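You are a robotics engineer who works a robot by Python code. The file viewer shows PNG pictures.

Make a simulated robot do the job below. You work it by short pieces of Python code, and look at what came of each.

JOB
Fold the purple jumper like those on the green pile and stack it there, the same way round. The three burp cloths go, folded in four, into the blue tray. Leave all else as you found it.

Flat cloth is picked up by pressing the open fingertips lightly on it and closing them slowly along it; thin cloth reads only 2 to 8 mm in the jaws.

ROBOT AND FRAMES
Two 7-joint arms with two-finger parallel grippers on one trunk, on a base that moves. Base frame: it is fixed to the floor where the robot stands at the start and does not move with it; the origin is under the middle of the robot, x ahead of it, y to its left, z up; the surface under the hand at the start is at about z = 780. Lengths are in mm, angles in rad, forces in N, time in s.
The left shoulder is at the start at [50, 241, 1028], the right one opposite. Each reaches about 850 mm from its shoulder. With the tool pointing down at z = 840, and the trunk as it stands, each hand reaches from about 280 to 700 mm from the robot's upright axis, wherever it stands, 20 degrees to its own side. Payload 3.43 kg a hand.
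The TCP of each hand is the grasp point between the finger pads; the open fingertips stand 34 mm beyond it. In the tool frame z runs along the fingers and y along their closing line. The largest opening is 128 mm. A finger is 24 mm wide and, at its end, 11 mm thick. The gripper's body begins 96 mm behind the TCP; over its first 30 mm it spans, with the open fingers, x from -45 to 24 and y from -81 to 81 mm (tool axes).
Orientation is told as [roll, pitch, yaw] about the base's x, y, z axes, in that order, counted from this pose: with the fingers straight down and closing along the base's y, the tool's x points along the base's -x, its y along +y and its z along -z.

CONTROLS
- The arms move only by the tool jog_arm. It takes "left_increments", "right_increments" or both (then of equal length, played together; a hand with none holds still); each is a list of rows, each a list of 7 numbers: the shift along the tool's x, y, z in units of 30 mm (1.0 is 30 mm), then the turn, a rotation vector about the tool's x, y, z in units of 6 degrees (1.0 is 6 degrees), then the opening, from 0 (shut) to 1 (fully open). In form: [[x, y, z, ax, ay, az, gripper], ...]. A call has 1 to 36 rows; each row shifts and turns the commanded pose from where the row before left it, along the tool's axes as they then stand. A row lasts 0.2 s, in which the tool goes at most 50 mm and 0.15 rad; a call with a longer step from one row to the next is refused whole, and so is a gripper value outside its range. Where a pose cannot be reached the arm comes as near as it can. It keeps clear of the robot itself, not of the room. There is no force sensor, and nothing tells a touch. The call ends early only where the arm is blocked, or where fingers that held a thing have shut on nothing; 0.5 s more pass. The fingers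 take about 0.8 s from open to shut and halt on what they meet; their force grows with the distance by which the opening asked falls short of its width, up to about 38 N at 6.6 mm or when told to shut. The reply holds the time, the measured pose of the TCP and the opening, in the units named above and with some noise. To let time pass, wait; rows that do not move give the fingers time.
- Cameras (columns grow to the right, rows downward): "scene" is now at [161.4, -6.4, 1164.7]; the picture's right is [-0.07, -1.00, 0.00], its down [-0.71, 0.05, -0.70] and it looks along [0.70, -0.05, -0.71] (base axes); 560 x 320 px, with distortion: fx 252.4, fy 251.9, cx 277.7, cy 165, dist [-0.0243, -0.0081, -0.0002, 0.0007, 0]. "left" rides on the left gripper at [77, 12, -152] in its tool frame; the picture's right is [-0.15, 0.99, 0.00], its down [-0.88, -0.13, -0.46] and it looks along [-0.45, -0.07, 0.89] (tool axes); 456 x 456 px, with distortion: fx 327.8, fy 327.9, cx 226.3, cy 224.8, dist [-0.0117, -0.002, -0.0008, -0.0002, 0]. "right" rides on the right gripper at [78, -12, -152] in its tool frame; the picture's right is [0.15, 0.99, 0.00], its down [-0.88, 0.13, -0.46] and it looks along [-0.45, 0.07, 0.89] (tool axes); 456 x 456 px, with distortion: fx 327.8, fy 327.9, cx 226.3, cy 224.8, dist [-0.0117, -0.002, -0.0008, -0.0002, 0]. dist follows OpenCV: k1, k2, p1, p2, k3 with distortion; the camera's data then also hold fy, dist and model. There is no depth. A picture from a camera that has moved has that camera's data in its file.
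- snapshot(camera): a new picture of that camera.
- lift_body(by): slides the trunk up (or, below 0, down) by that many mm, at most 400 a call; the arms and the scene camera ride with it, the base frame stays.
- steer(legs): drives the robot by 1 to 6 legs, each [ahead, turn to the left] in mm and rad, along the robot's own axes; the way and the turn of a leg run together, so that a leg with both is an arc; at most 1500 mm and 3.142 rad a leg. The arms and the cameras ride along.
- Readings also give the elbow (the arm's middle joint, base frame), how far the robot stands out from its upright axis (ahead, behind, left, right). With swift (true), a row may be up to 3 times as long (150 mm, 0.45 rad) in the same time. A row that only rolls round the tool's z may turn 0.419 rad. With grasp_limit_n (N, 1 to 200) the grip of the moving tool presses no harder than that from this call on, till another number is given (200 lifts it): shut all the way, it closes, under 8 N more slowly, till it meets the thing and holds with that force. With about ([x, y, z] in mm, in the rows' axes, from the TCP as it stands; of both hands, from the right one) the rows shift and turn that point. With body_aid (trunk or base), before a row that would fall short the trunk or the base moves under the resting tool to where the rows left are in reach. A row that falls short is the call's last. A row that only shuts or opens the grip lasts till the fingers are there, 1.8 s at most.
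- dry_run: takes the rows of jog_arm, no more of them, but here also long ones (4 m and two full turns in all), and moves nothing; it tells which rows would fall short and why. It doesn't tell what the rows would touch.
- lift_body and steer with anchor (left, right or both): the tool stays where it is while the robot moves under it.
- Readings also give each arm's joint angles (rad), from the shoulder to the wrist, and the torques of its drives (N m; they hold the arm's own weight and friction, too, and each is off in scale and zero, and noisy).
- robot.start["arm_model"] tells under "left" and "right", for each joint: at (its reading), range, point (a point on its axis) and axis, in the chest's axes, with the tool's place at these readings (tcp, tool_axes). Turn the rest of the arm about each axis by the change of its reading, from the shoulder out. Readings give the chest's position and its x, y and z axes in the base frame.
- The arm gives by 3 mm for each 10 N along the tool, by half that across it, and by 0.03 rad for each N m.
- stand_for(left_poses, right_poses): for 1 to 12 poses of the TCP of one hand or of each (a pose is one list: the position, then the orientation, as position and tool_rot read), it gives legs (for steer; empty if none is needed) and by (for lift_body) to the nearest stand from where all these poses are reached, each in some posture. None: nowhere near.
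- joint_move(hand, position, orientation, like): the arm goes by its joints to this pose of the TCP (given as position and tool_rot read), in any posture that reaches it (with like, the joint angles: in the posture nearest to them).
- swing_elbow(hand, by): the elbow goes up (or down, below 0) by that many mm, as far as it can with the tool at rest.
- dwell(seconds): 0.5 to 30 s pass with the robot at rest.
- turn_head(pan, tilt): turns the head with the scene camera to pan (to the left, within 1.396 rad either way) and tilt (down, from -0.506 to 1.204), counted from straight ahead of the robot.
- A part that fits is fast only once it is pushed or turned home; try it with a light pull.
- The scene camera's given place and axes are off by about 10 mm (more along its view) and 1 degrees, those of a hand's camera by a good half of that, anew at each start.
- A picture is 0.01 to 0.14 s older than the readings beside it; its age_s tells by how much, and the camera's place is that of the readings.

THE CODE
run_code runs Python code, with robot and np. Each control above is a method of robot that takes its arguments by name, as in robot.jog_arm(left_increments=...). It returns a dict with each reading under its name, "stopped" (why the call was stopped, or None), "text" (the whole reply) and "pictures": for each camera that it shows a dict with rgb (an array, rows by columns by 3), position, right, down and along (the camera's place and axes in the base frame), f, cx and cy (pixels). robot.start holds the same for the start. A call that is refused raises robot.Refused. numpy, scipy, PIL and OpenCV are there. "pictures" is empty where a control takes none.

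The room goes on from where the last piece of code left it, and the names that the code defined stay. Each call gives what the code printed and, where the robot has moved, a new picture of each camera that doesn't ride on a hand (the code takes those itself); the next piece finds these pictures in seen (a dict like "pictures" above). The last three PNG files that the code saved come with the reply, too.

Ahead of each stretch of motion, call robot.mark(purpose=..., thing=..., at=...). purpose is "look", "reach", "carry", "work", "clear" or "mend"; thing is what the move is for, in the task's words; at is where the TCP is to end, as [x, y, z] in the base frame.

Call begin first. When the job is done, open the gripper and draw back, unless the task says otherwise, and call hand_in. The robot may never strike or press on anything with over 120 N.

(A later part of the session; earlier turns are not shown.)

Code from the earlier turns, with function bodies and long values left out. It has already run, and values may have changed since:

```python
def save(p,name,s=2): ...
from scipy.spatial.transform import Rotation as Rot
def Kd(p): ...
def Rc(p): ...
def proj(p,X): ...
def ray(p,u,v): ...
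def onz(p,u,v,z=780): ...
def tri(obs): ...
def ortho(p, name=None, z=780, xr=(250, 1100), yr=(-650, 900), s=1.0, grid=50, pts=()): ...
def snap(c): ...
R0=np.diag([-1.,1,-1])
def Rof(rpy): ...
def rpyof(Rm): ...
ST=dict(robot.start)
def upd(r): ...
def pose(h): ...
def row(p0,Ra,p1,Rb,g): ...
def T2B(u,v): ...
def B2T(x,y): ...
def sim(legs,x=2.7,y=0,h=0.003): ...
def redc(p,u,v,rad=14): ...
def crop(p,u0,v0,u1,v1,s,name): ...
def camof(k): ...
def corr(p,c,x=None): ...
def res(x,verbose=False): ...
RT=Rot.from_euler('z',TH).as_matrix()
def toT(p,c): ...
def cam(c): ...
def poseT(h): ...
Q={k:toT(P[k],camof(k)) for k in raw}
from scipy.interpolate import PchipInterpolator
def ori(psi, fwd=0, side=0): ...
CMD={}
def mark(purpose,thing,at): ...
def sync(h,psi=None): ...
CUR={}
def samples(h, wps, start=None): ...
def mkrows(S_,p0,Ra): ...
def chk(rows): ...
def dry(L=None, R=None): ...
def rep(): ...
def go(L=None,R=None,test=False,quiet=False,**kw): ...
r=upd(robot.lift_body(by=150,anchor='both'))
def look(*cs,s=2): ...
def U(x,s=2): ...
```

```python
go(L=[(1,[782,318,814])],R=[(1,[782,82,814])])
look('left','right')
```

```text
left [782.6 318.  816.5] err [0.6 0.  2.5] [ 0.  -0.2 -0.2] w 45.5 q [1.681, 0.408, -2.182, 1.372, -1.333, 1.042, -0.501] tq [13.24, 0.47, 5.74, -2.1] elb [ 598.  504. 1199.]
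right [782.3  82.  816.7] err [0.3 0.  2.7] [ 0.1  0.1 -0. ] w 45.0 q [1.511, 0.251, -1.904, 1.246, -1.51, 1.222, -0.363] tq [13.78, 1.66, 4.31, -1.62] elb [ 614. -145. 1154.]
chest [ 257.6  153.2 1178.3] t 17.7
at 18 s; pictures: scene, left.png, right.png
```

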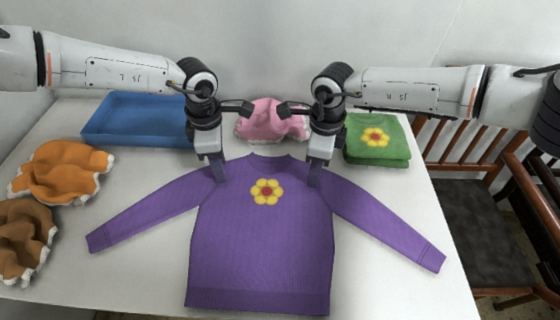

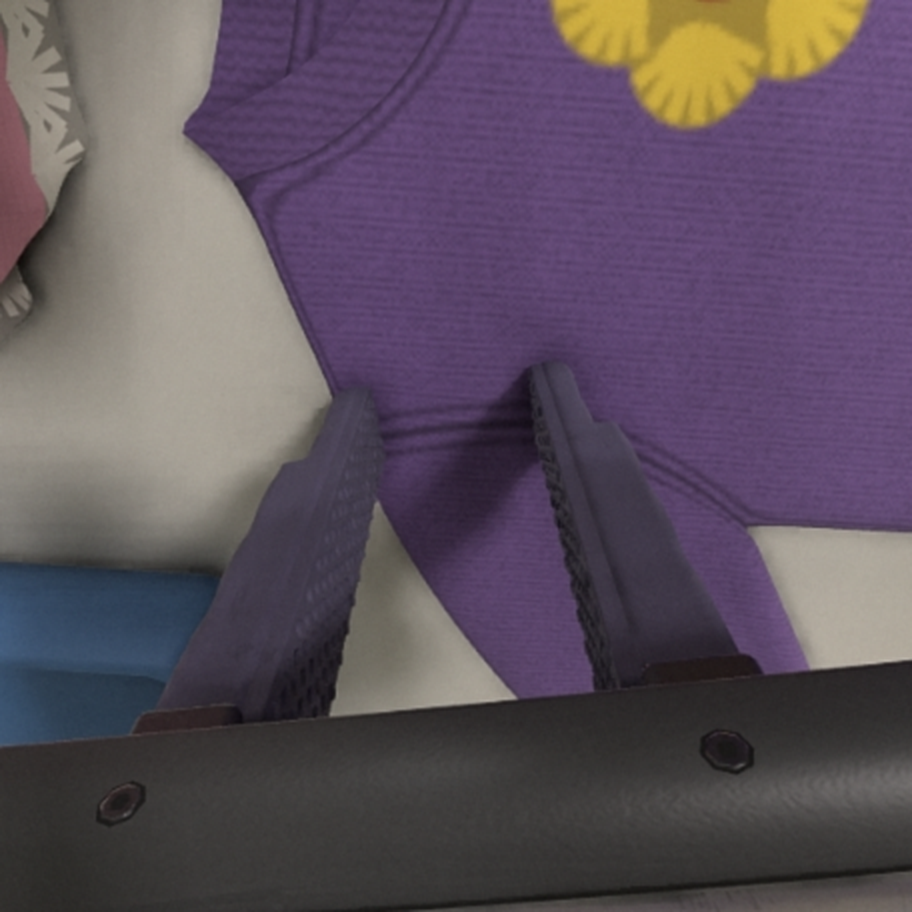

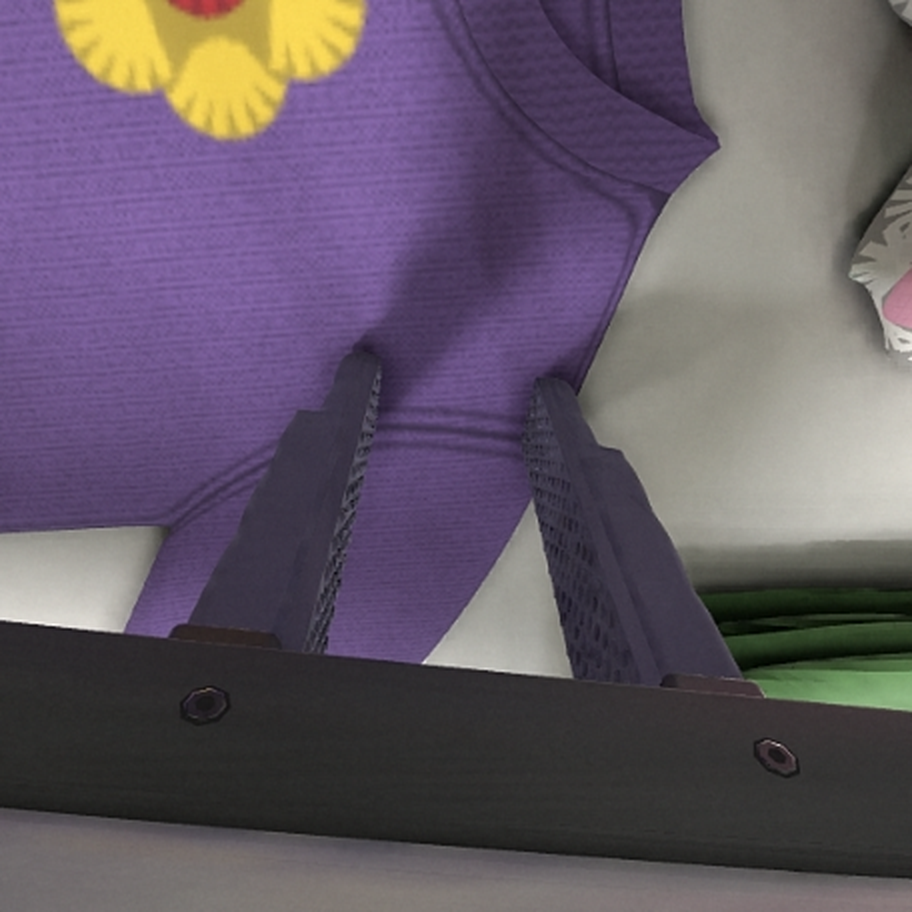

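```python
N_=None
def grip(w): return [N_]*6+[w]
go(L=[(7,grip(0)),(2,grip(0))],R=[(7,grip(0)),(2,grip(0))])
mark('work','turn the purple jumper over',[790,318,870])
go(L=[(4,[790,318,870])],R=[(4,[790,82,870])])
look('scene','left','right')
```

```text
left [782.2 317.4 816.7] err [ 0.2 -0.6  2.7] [-0.3 -0.3  0.1] w 4.2 q [1.682, 0.414, -2.18, 1.379, -1.335, 1.037, -0.496] tq [13.51, 1.71, 4.85, -2.19] elb [ 597.  506. 1199.]
right [782.3  82.9 816.9] err [0.3 0.9 2.9] [ 0.1 -0.3 -0. ] w 4.0 q [1.513, 0.251, -1.906, 1.253, -1.517, 1.218, -0.353] tq [14.52, 2.66, 3.79, -1.67] elb [ 614. -145. 1154.]
chest [ 257.8  153.3 1178.1] t 31.4
left [790.2 318.1 871. ] err [0.2 0.1 1. ] [-0.2 -0.2  0.1] w 4.2 q [1.773, 0.438, -2.131, 1.4, -1.286, 1.14, -0.518] tq [15.18, 1.59, 6.16, -2.89] elb [ 591.  512. 1225.]
right [790.3  82.1 870.4] err [0.3 0.1 0.4] [-0.1 -0.3 -0. ] w 4.0 q [1.599, 0.269, -1.857, 1.276, -1.464, 1.311, -0.367] tq [17.25, 2.1, 5.78, -1.99] elb [ 614. -150. 1181.]
chest [ 258.6  153.3 1178.1] t 32.7
at 33 s; pictures: scene, scene.png, left.png, right.png
```

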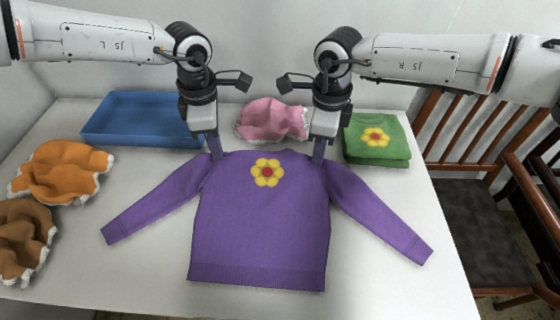

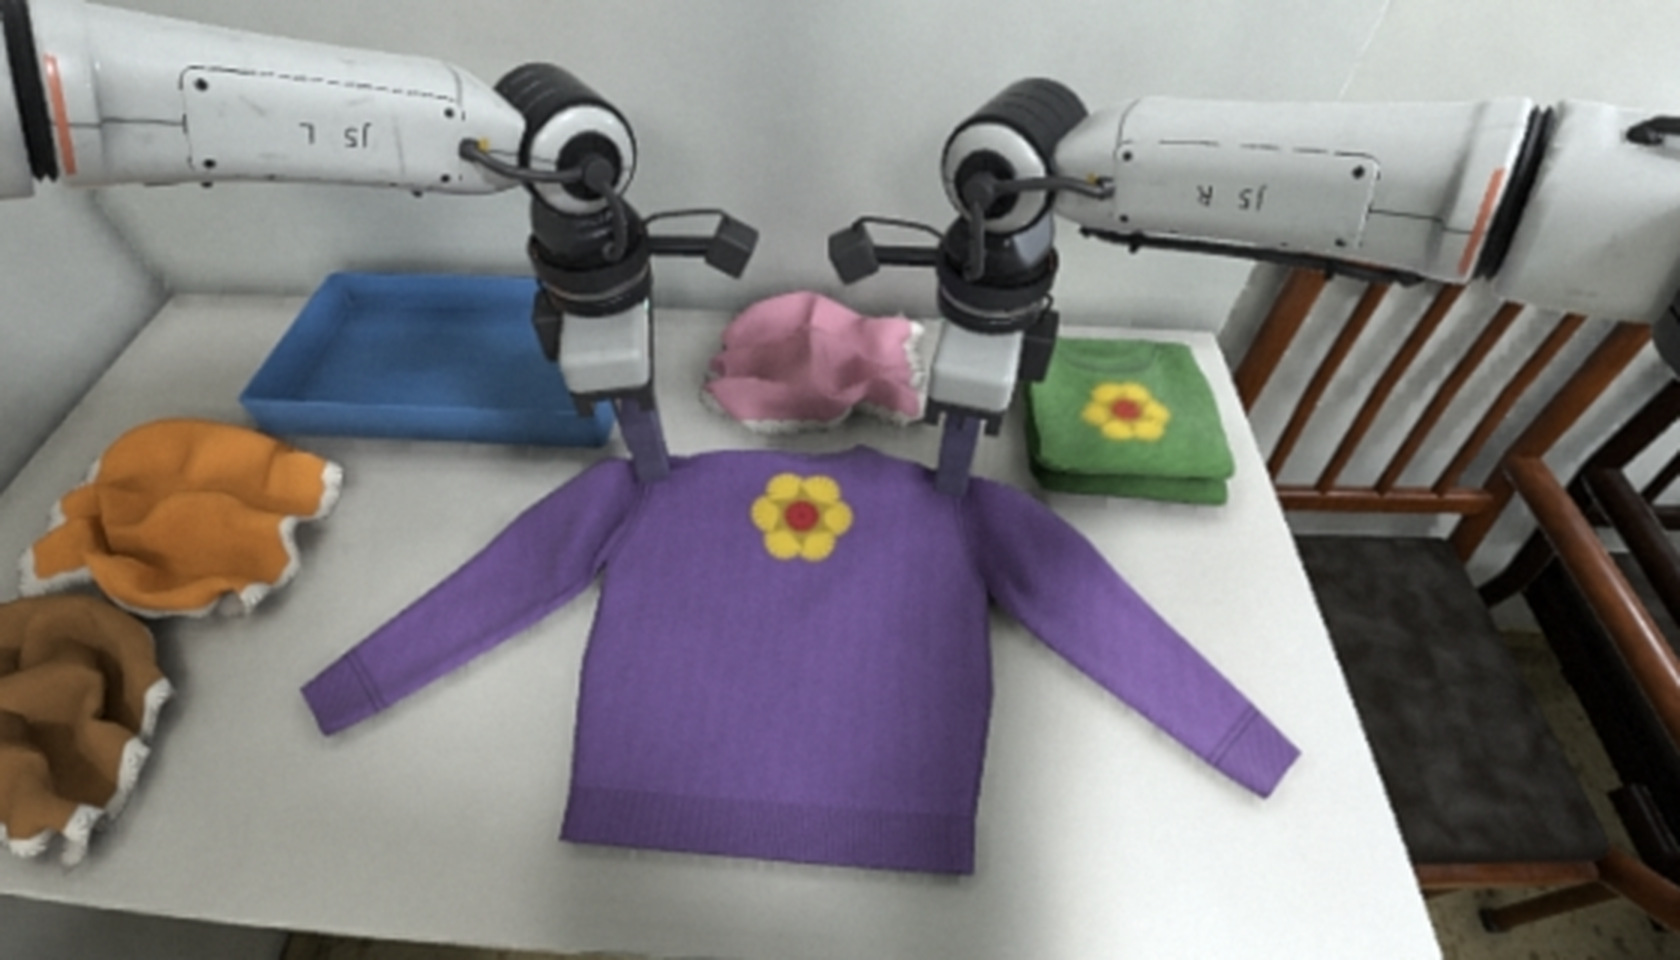

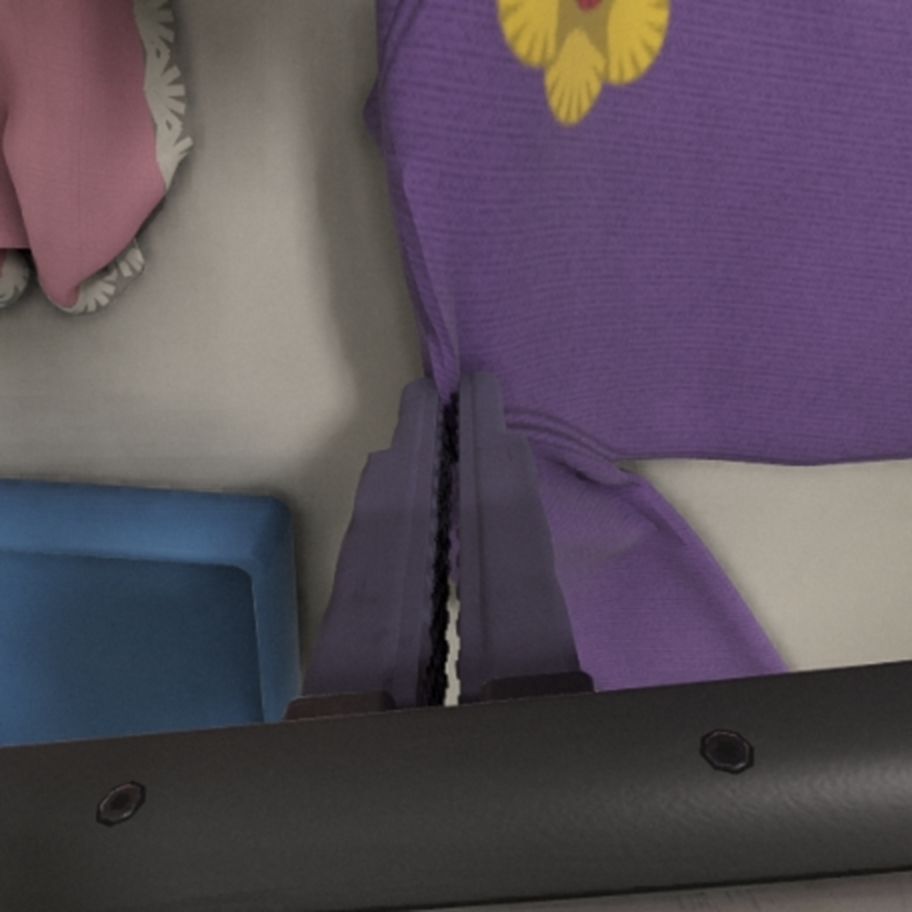

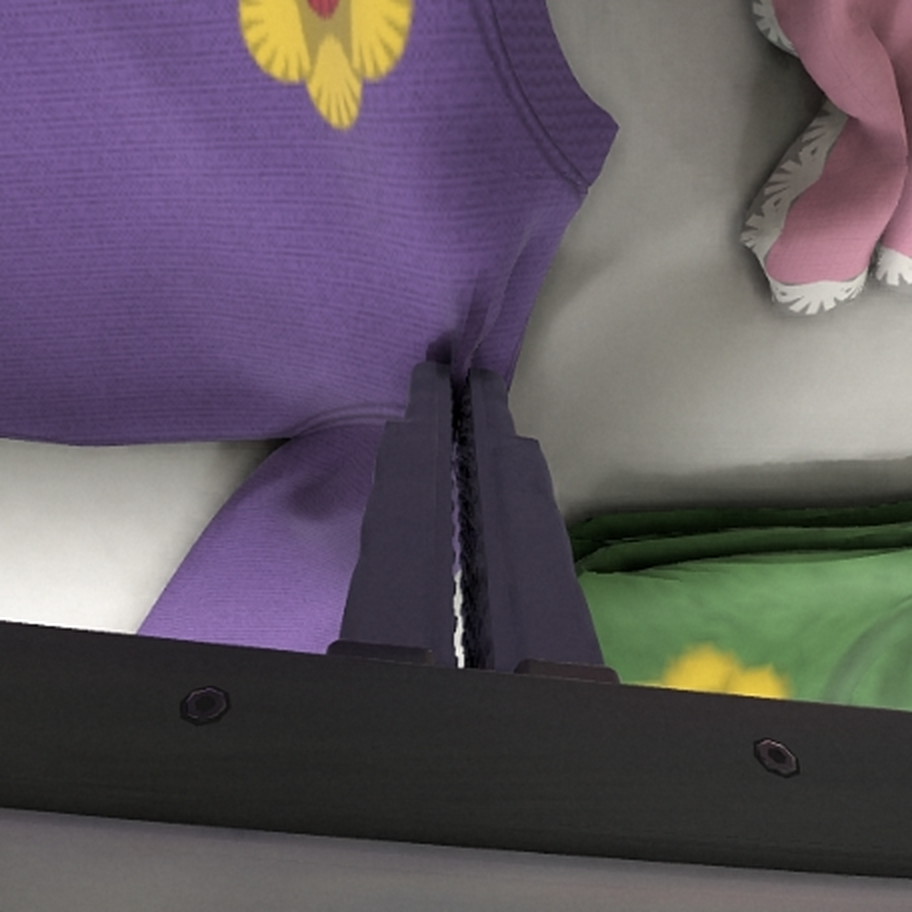

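```python
mark('work','turn the purple jumper over',[835,318,1165])
go(L=[(14,[835,318,1165,95,15])],R=[(14,[835,82,1165,-95,15])])
look('scene','left','right')
```

```text
left [ 834.7  317.6 1165.5] err [-0.3 -0.4  0.5] [-0.1 -0.2 -0.2] w 4.2 q [2.218, 0.424, -1.946, 1.248, -1.171, 1.491, -0.749] tq [14.48, 0.74, 5.6, -3.52] elb [ 543.  506. 1347.]
right [ 834.8   81.8 1164.9] err [-0.2 -0.2 -0.1] [-0.1 -0.2 -0.2] w 4.0 q [2.056, 0.23, -1.667, 1.119, -1.36, 1.627, -0.593] tq [16.89, 3.74, 4.98, -3.22] elb [ 581. -138. 1319.]
chest [ 258.6  153.3 1177.9] t 36.6
at 38 s; pictures: scene, scene.png, left.png, right.png
```

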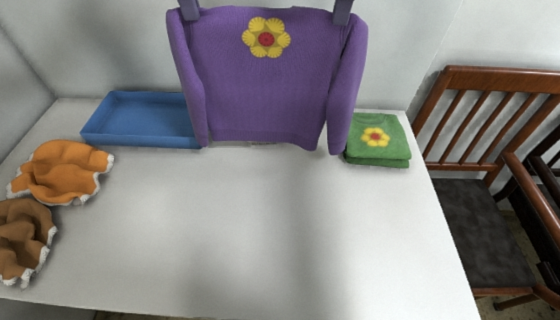

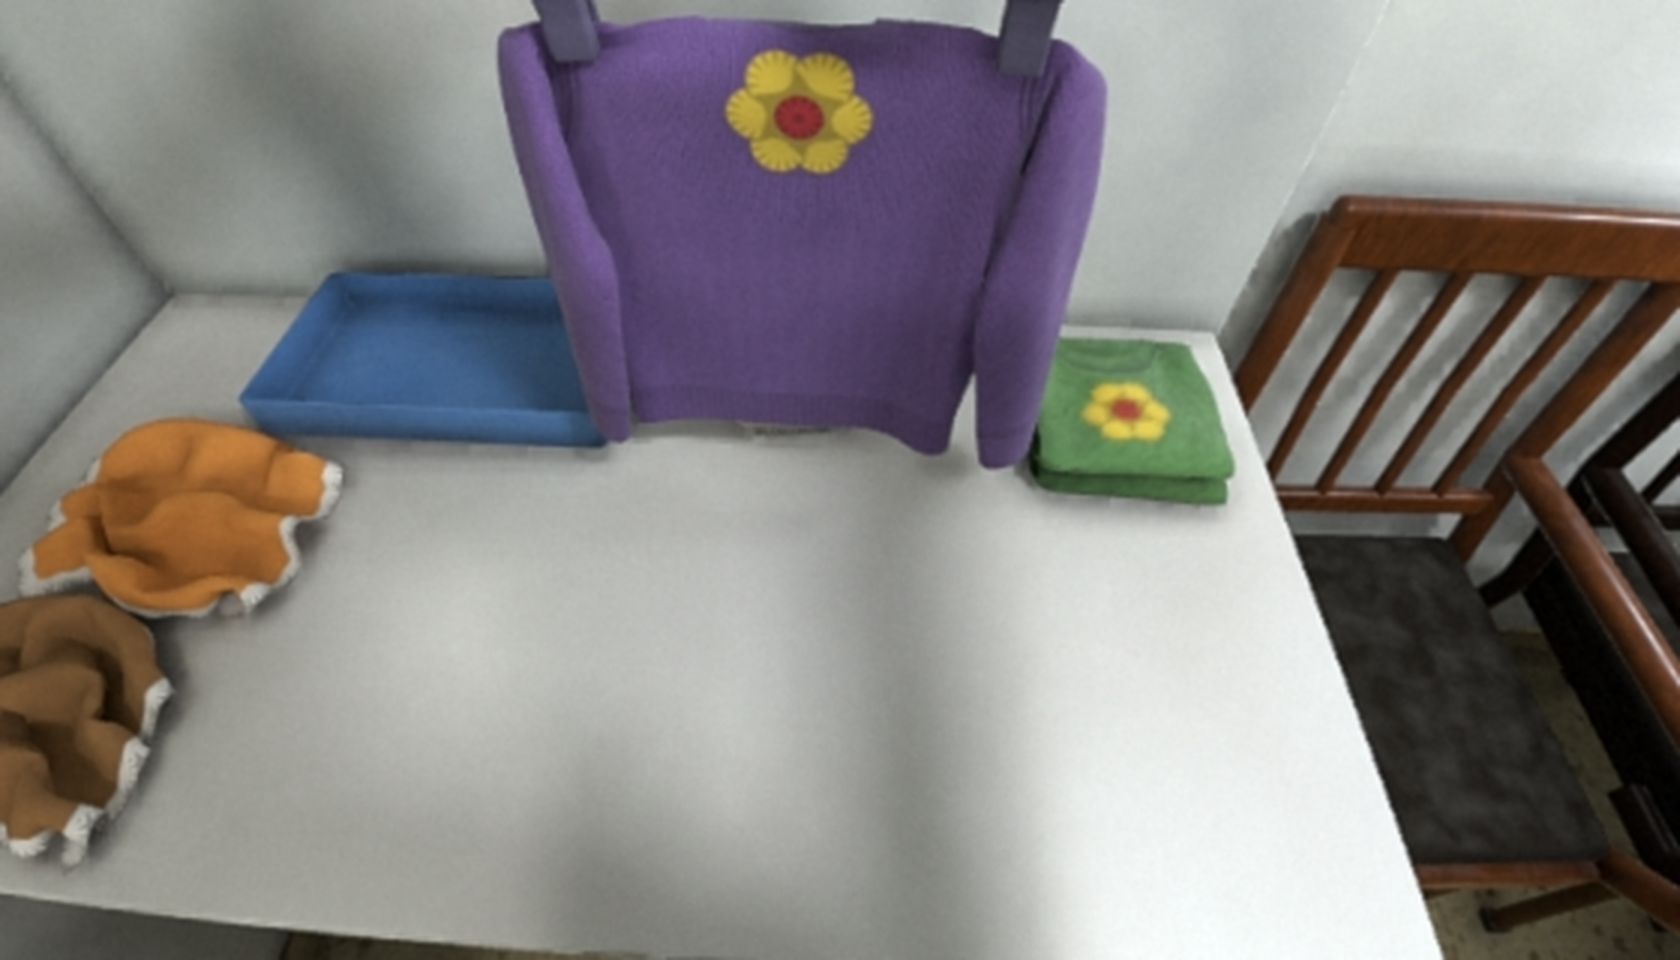

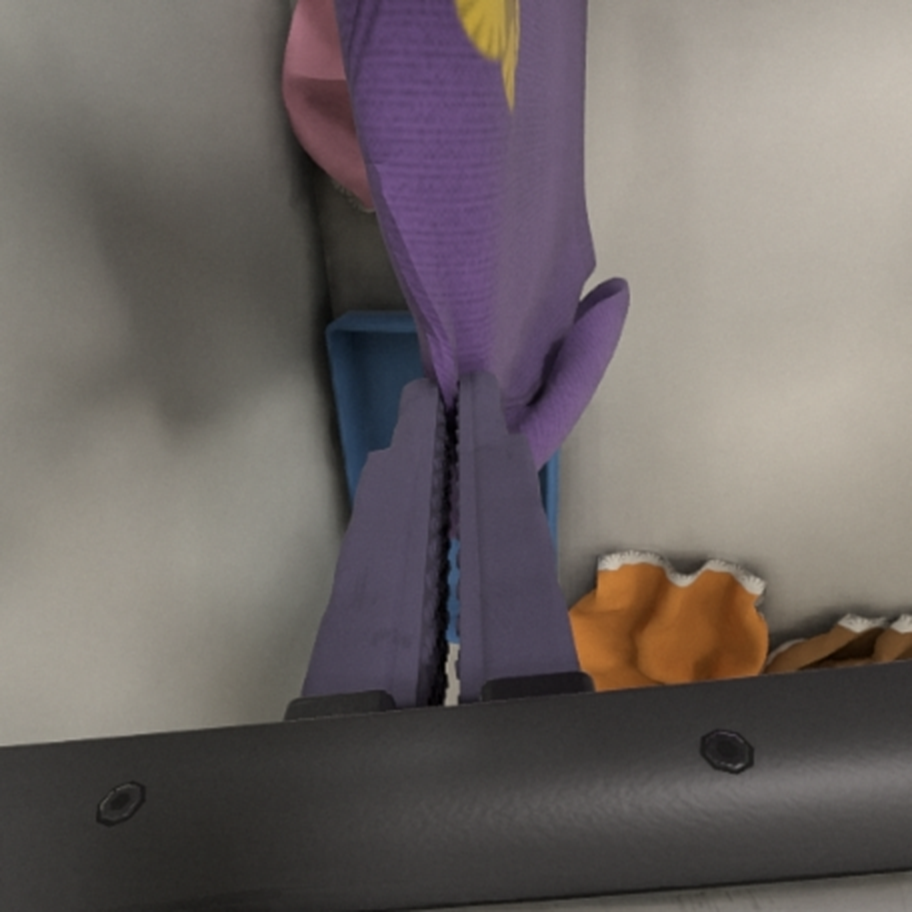

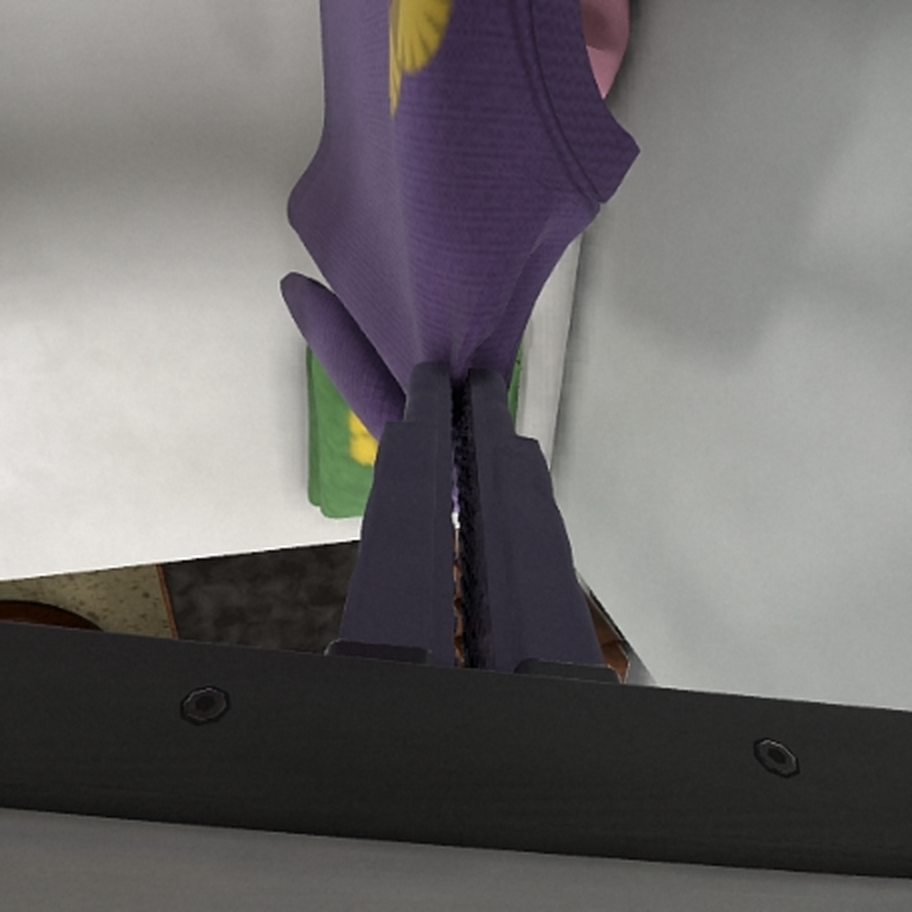

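```python
def tip(u,v,z,psi,fwd=0,side=0,w=None):
    p=np.array([u,v,z],float)-34*ori(psi,fwd,side)[:,2]
    return [*p,psi,fwd,side,w]
def path(v,s,f):
    return [(4,tip(855,v,1100,95*s,15)),(3,tip(815,v,1060,93*s,17)),(4,tip(735,v,982,90*s,22)),(6,tip(615,v,868,90*s,f-4)),(4,tip(555,v,815,90*s,f)),(3,tip(530,v,800,90*s,f))]
for f in(45,35,25):
    go(L=path(318,1,f),R=path(82,-1,f),test=True)
```

```text
rows 24 {'left': (np.float64(31.2), np.float64(0.068)), 'right': (np.float64(31.2), np.float64(0.068))}
left hand would fall short: row 15, 16, 17, 18, 19, 20, 21, 22, 23, 24 (row 15: joint 4 at its end (1 is at the shoulder); short by 19.0 mm and 0.035 rad; no clear posture reaches the last pose from here; it does with the base -100.0 mm ahead and 0.0 to the left; with body_aid the robot looks for a place from which the rows are in reach)
right hand would fall short: row 18, 19, 20, 21, 22, 23, 24 (row 18: the arm would meet the robot's body; short by 14.0 mm and 0.017 rad; no clear posture reaches the last pose from here; it does with the base -100.0 mm ahead and 0.0 to the left; it does with the tool turned by [0.192, 0.489, 0.0] rad about the base axes; with body_aid the robot looks for a place from which the rows are in reach)
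rows 24 {'left': (np.float64(30.4), np.float64(0.028)), 'right': (np.float64(30.4), np.float64(0.028))}
left hand would fall short: row 16, 17, 18, 19, 20, 21, 22, 23, 24 (row 16: joint 4 at its end (1 is at the shoulder); short by 18.0 mm and 0.017 rad; no clear posture reaches the last pose from here; it does with the base -100.0 mm ahead and 0.0 to the left; it does with the tool turned by [0.192, 0.489, 0.0] rad about the base axes; with body_aid the robot looks for a place from which the rows are in reach)
right hand would fall short: row 20, 21, 22, 23, 24 (row 20: the arm would meet the robot's body; short by 16.0 mm and 0.017 rad; no clear posture reaches the last pose from here; it does with the base -100.0 mm ahead and 0.0 to the left; it does with the tool turned by [0.192, 0.489, 0.0] rad about the base axes; with body_aid the robot looks for a place from which the rows are in reach)
rows 24 {'left': (np.float64(30.5), np.float64(0.034)), 'right': (np.float64(30.5), np.float64(0.034))}
left hand would fall short: row 18, 19, 20, 21, 22, 23, 24 (row 18: joint 4 at its end (1 is at the shoulder); short by 13.0 mm and 0.017 rad; the last pose is in reach with the trunk moved by 50.0 mm; with body_aid the robot looks for a place from which the rows are in reach)
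right hand would fall short: row 23, 24 (row 23: the arm would meet the robot's body; short by 10.0 mm and 0.0 rad; no clear posture reaches the last pose from here; it does with the base -100.0 mm ahead and 0.0 to the left; it does with the tool turned by [0.087, 0.244, 0.0] rad about the base axes; with body_aid the robot looks for a place from which the rows are in reach)
at 39 s; pictures: scene
```

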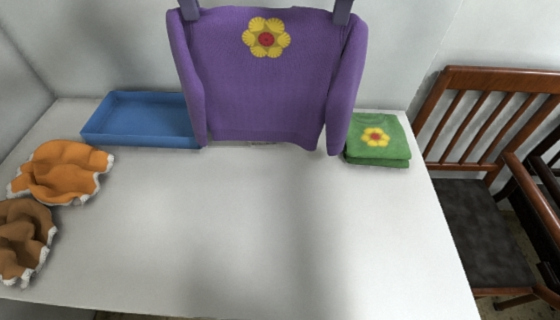

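```python
def sh(w,du): return [(n,[s[0]+du]+list(s[1:])) for n,s in w]
for du,f in((60,35),(60,28),(80,35),(100,40)):
    print(du,f); dry(L=[s for n,s in sh(path(318,1,f),du)][1:],R=[s for n,s in sh(path(82,-1,f),du)][1:])
```

```text
60 35
left hand would fall short: row 4, 5 (row 4: joint 4 at its end (1 is at the shoulder); short by 20.0 mm and 0.017 rad; the last pose is in reach with the trunk moved by 50.0 mm; with body_aid the robot looks for a place from which the rows are in reach)
60 28
left hand would fall short: row 5 (row 5: joint 4 at its end (1 is at the shoulder); short by 10.0 mm and 0.0 rad; the last pose is in reach with the trunk moved by 50.0 mm; with body_aid the robot looks for a place from which the rows are in reach)
80 35
every row is in reach
100 40
every row is in reach
at 39 s; pictures: scene
```

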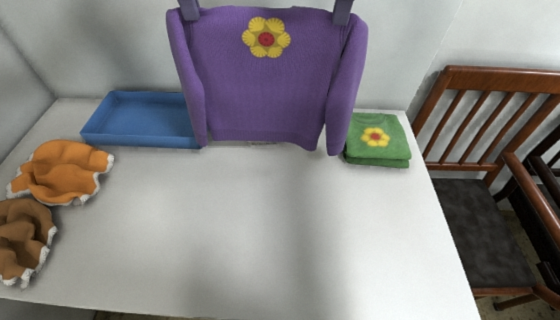

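```python
def tail(v,s): return [(6,tip(600,v,872,90*s,18)),(4,tip(552,v,815,90*s,18)),(3,tip(530,v,797,90*s,18))]
dry(L=[s for n,s in sh(tail(318,1),45)],R=[s for n,s in sh(tail(82,-1),45)])
def resync():
    for h in('left','right'):
        p_,R_=poseT(h)
        dR=Rot.from_matrix(R_@ori(*CUR[h][3:6]).T).as_rotvec()
        CUR[h][:3]=p_; CUR[h][3]+=np.degrees(dR[2]); CMD[h]=(p_.copy(),R_.copy())
mark('work','turn the purple jumper over',[520,318,830])
def head(v,s): return [(4,tip(858,v,1100,95*s,15)),(3,tip(822,v,1058,93*s,16)),(5,tip(750,v,972,90*s,18))]
go(L=head(318,1),R=head(82,-1))
r=upd(robot.steer(legs=[[-45,0]])); print(r['stopped']); resync(); rep()
look('scene')
```

```text
every row is in reach
left [ 739.7  318.2 1004.3] err [ 0.2  0.2 -0. ] [-0.2 -0.1 -0.2] w 4.2 q [2.164, 0.654, -2.121, 1.972, -1.503, 1.134, -0.337] tq [11.88, 0.6, 6.77, -3.28] elb [ 525.  571. 1313.]
right [ 739.9   82.5 1004. ] err [ 0.4  0.5 -0.3] [0.2 0.1 0.1] w 4.0 q [1.922, 0.449, -1.815, 1.852, -1.6, 1.34, -0.166] tq [13.81, 3.33, 6.13, -2.27] elb [ 582. -204. 1272.]
chest [ 258.5  153.4 1178.2] t 42.0
None
left [ 694.9  317.7 1005.1] err [0. 0. 0.] [0. 0. 0.] w 4.2 q [2.164, 0.654, -2.119, 1.969, -1.497, 1.138, -0.339] tq [12.2, 0.18, 6.15, -3.22] elb [ 481.  570. 1313.]
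right [ 694.6   82.  1004.4] err [0. 0. 0.] [0. 0. 0.] w 4.0 q [1.92, 0.45, -1.813, 1.85, -1.599, 1.34, -0.168] tq [14.2, 2.58, 6.01, -2.58] elb [ 538. -204. 1272.]
chest [ 213.5  153.1 1178.2] t 43.2
at 44 s; pictures: scene, scene.png
```

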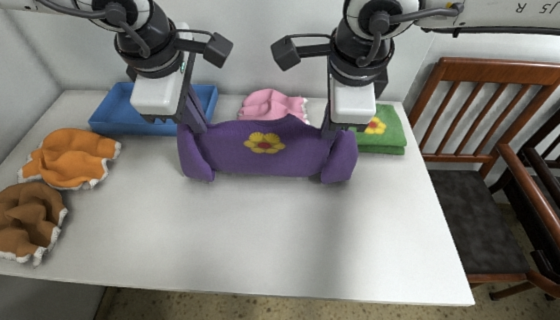

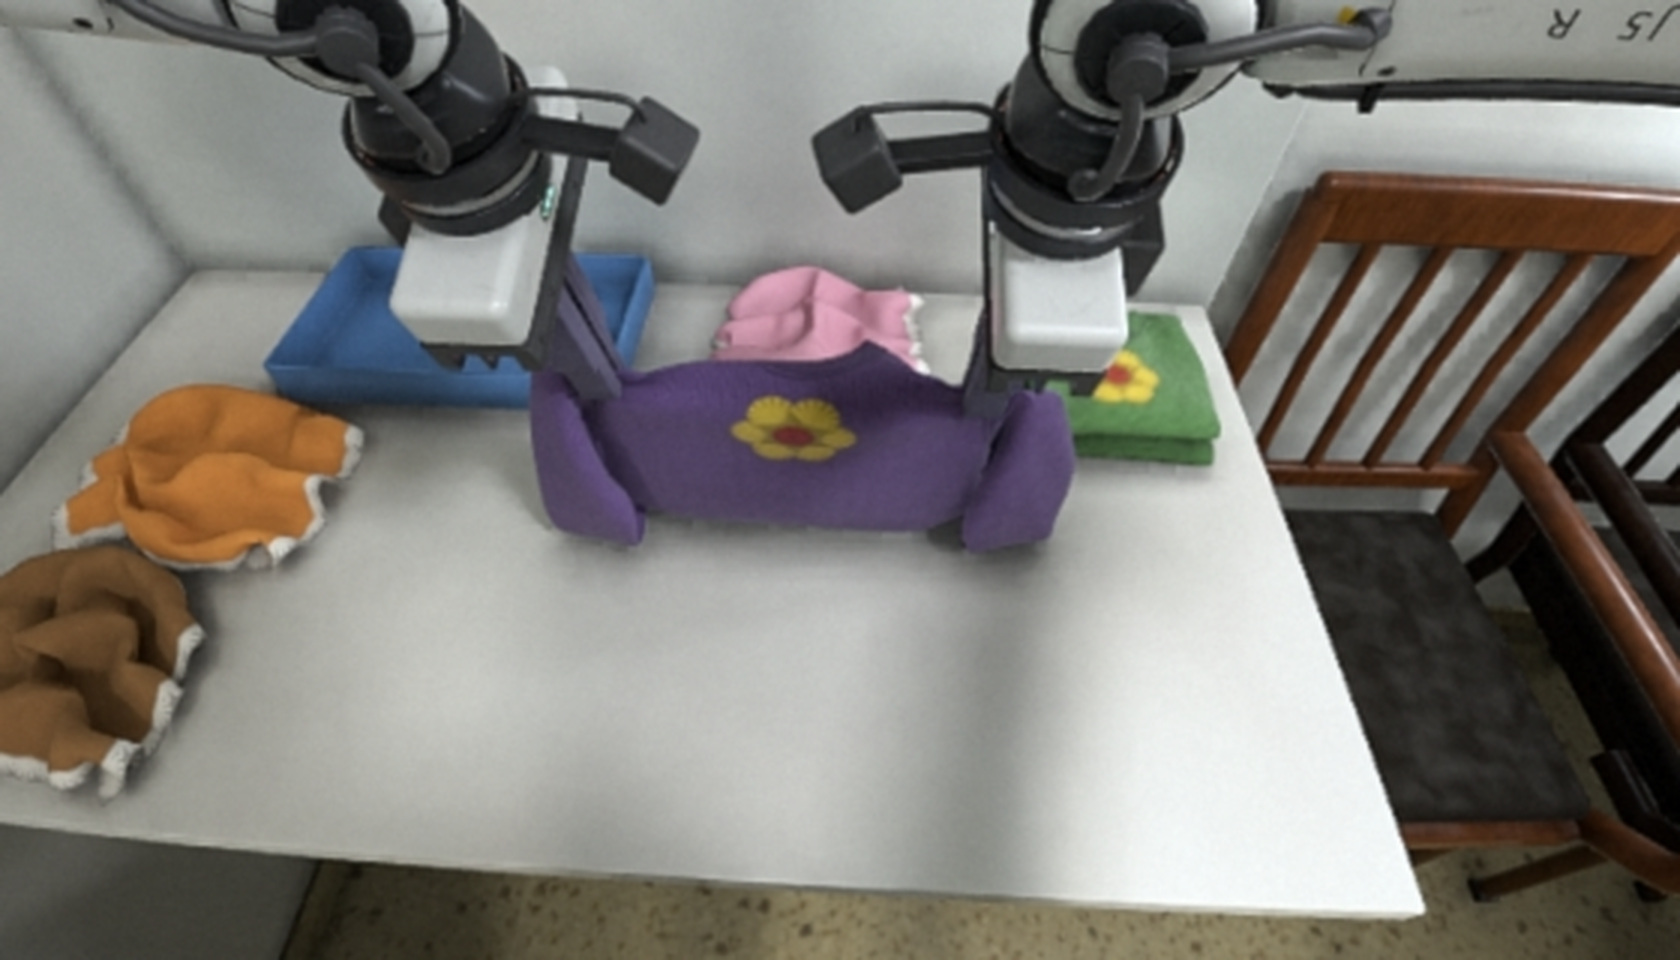

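```python
go(L=tail(318,1),R=tail(82,-1))
look('scene','left','right')
```

```text
left [519.9 317.9 829.3] err [ 0.4 -0.1 -0. ] [-0.2  0.  -0.2] w 4.2 q [1.625, 0.707, -2.234, 2.485, -2.384, 1.272, 0.398] tq [9.35, 1.51, 4.38, 1.25] elb [ 508.  585. 1180.]
right [520.1  82.  829. ] err [ 0.6  0.  -0.3] [0.2 0.2 0. ] w 4.0 q [1.592, 0.319, -2.108, 2.327, -2.218, 1.34, 0.593] tq [11.25, 1.86, 4.31, 0.51] elb [ 565. -168. 1175.]
chest [ 213.9  153.1 1178.7] t 47.0
at 47 s; pictures: scene, scene.png, left.png, right.png
```

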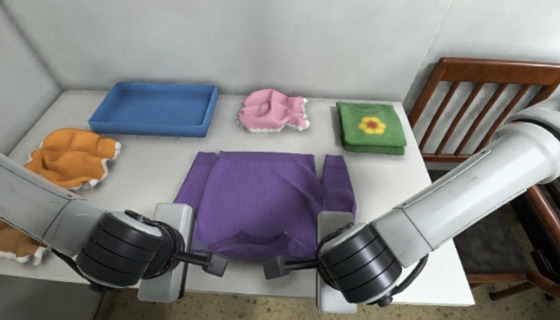

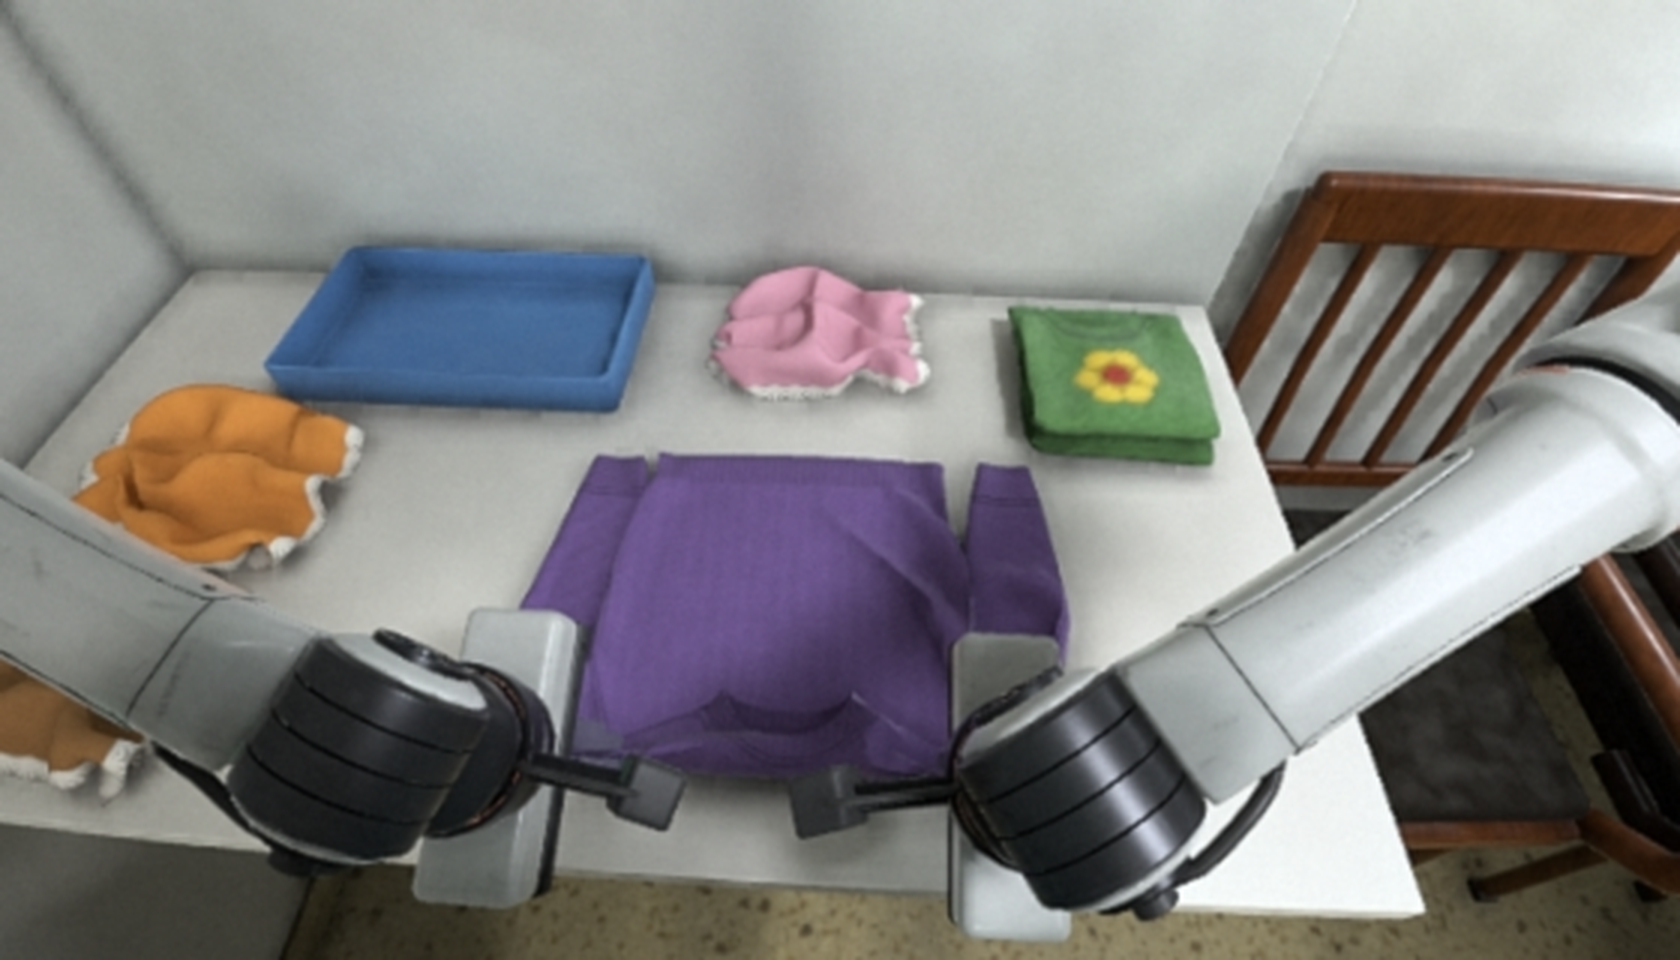

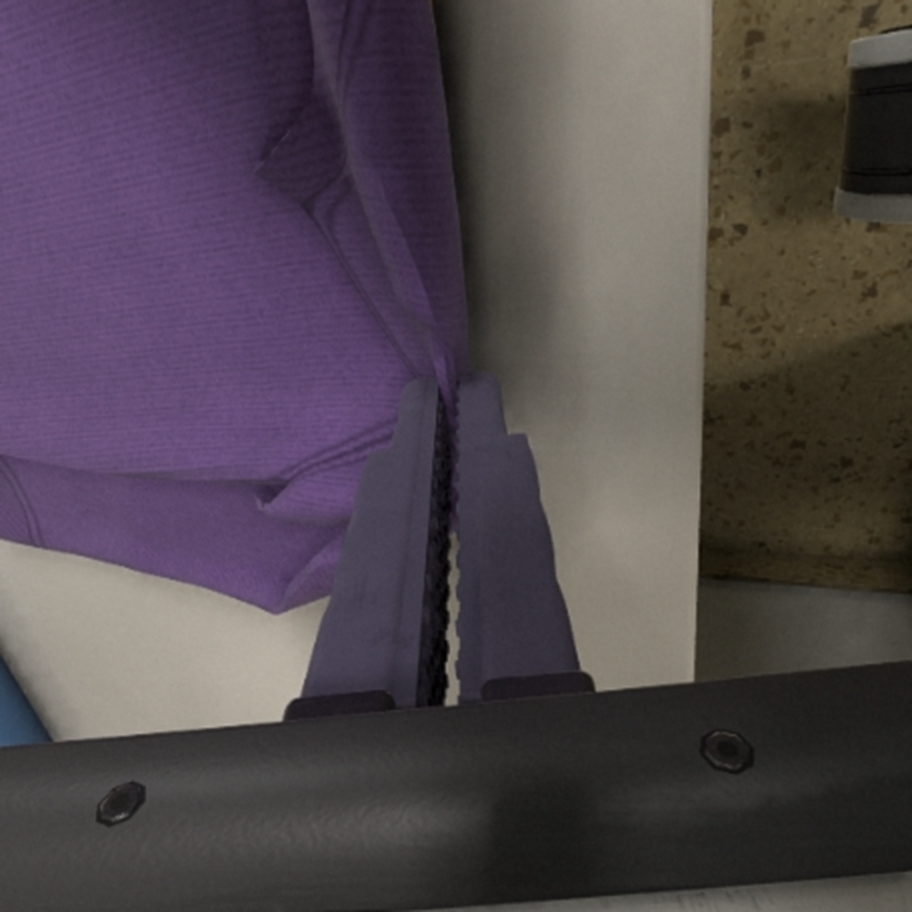

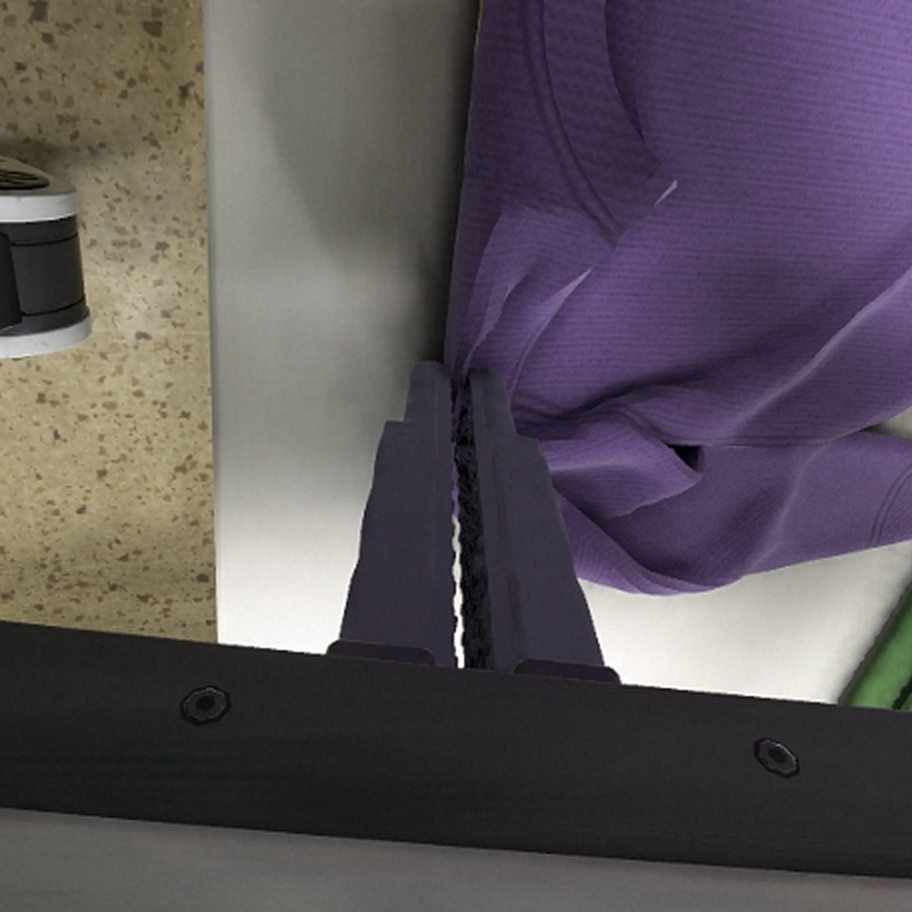

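```python
mark('clear','the purple jumper',[560,440,900])
go(L=[(3,tip(528,318,802,90,16,0,36)),(3,tip(528,328,835,90,10,0,45)),(7,[560,450,910,70,0,0,45])],
   R=[(3,tip(528,82,802,-90,16,0,36)),(3,tip(528,72,835,-90,10,0,45)),(7,[560,-60,910,-70,0,0,45])])
look('scene'); ortho(Q['s'],'o1.png',z=787,xr=(430,900),yr=(-100,500),s=2.2);
```

```text
left [560.9 450.  909.8] err [ 0.9  0.  -0.2] [-0.2  0.4  0.1] w 44.0 q [1.967, 1.215, -2.138, 2.224, -1.573, 1.337, -0.953] tq [9.0, -1.55, 5.71, -0.02] elb [ 380.  679. 1216.]
right [560.4 -60.3 909.4] err [ 0.4 -0.3 -0.6] [0.5 0.2 0. ] w 43.8 q [1.874, 0.958, -2.037, 2.253, -1.566, 1.29, -0.665] tq [10.81, 0.42, 4.95, -1.13] elb [ 453. -331. 1227.]
chest [ 214.1  153.2 1178. ] t 50.1
at 50 s; pictures: scene, scene.png, o1.png
```

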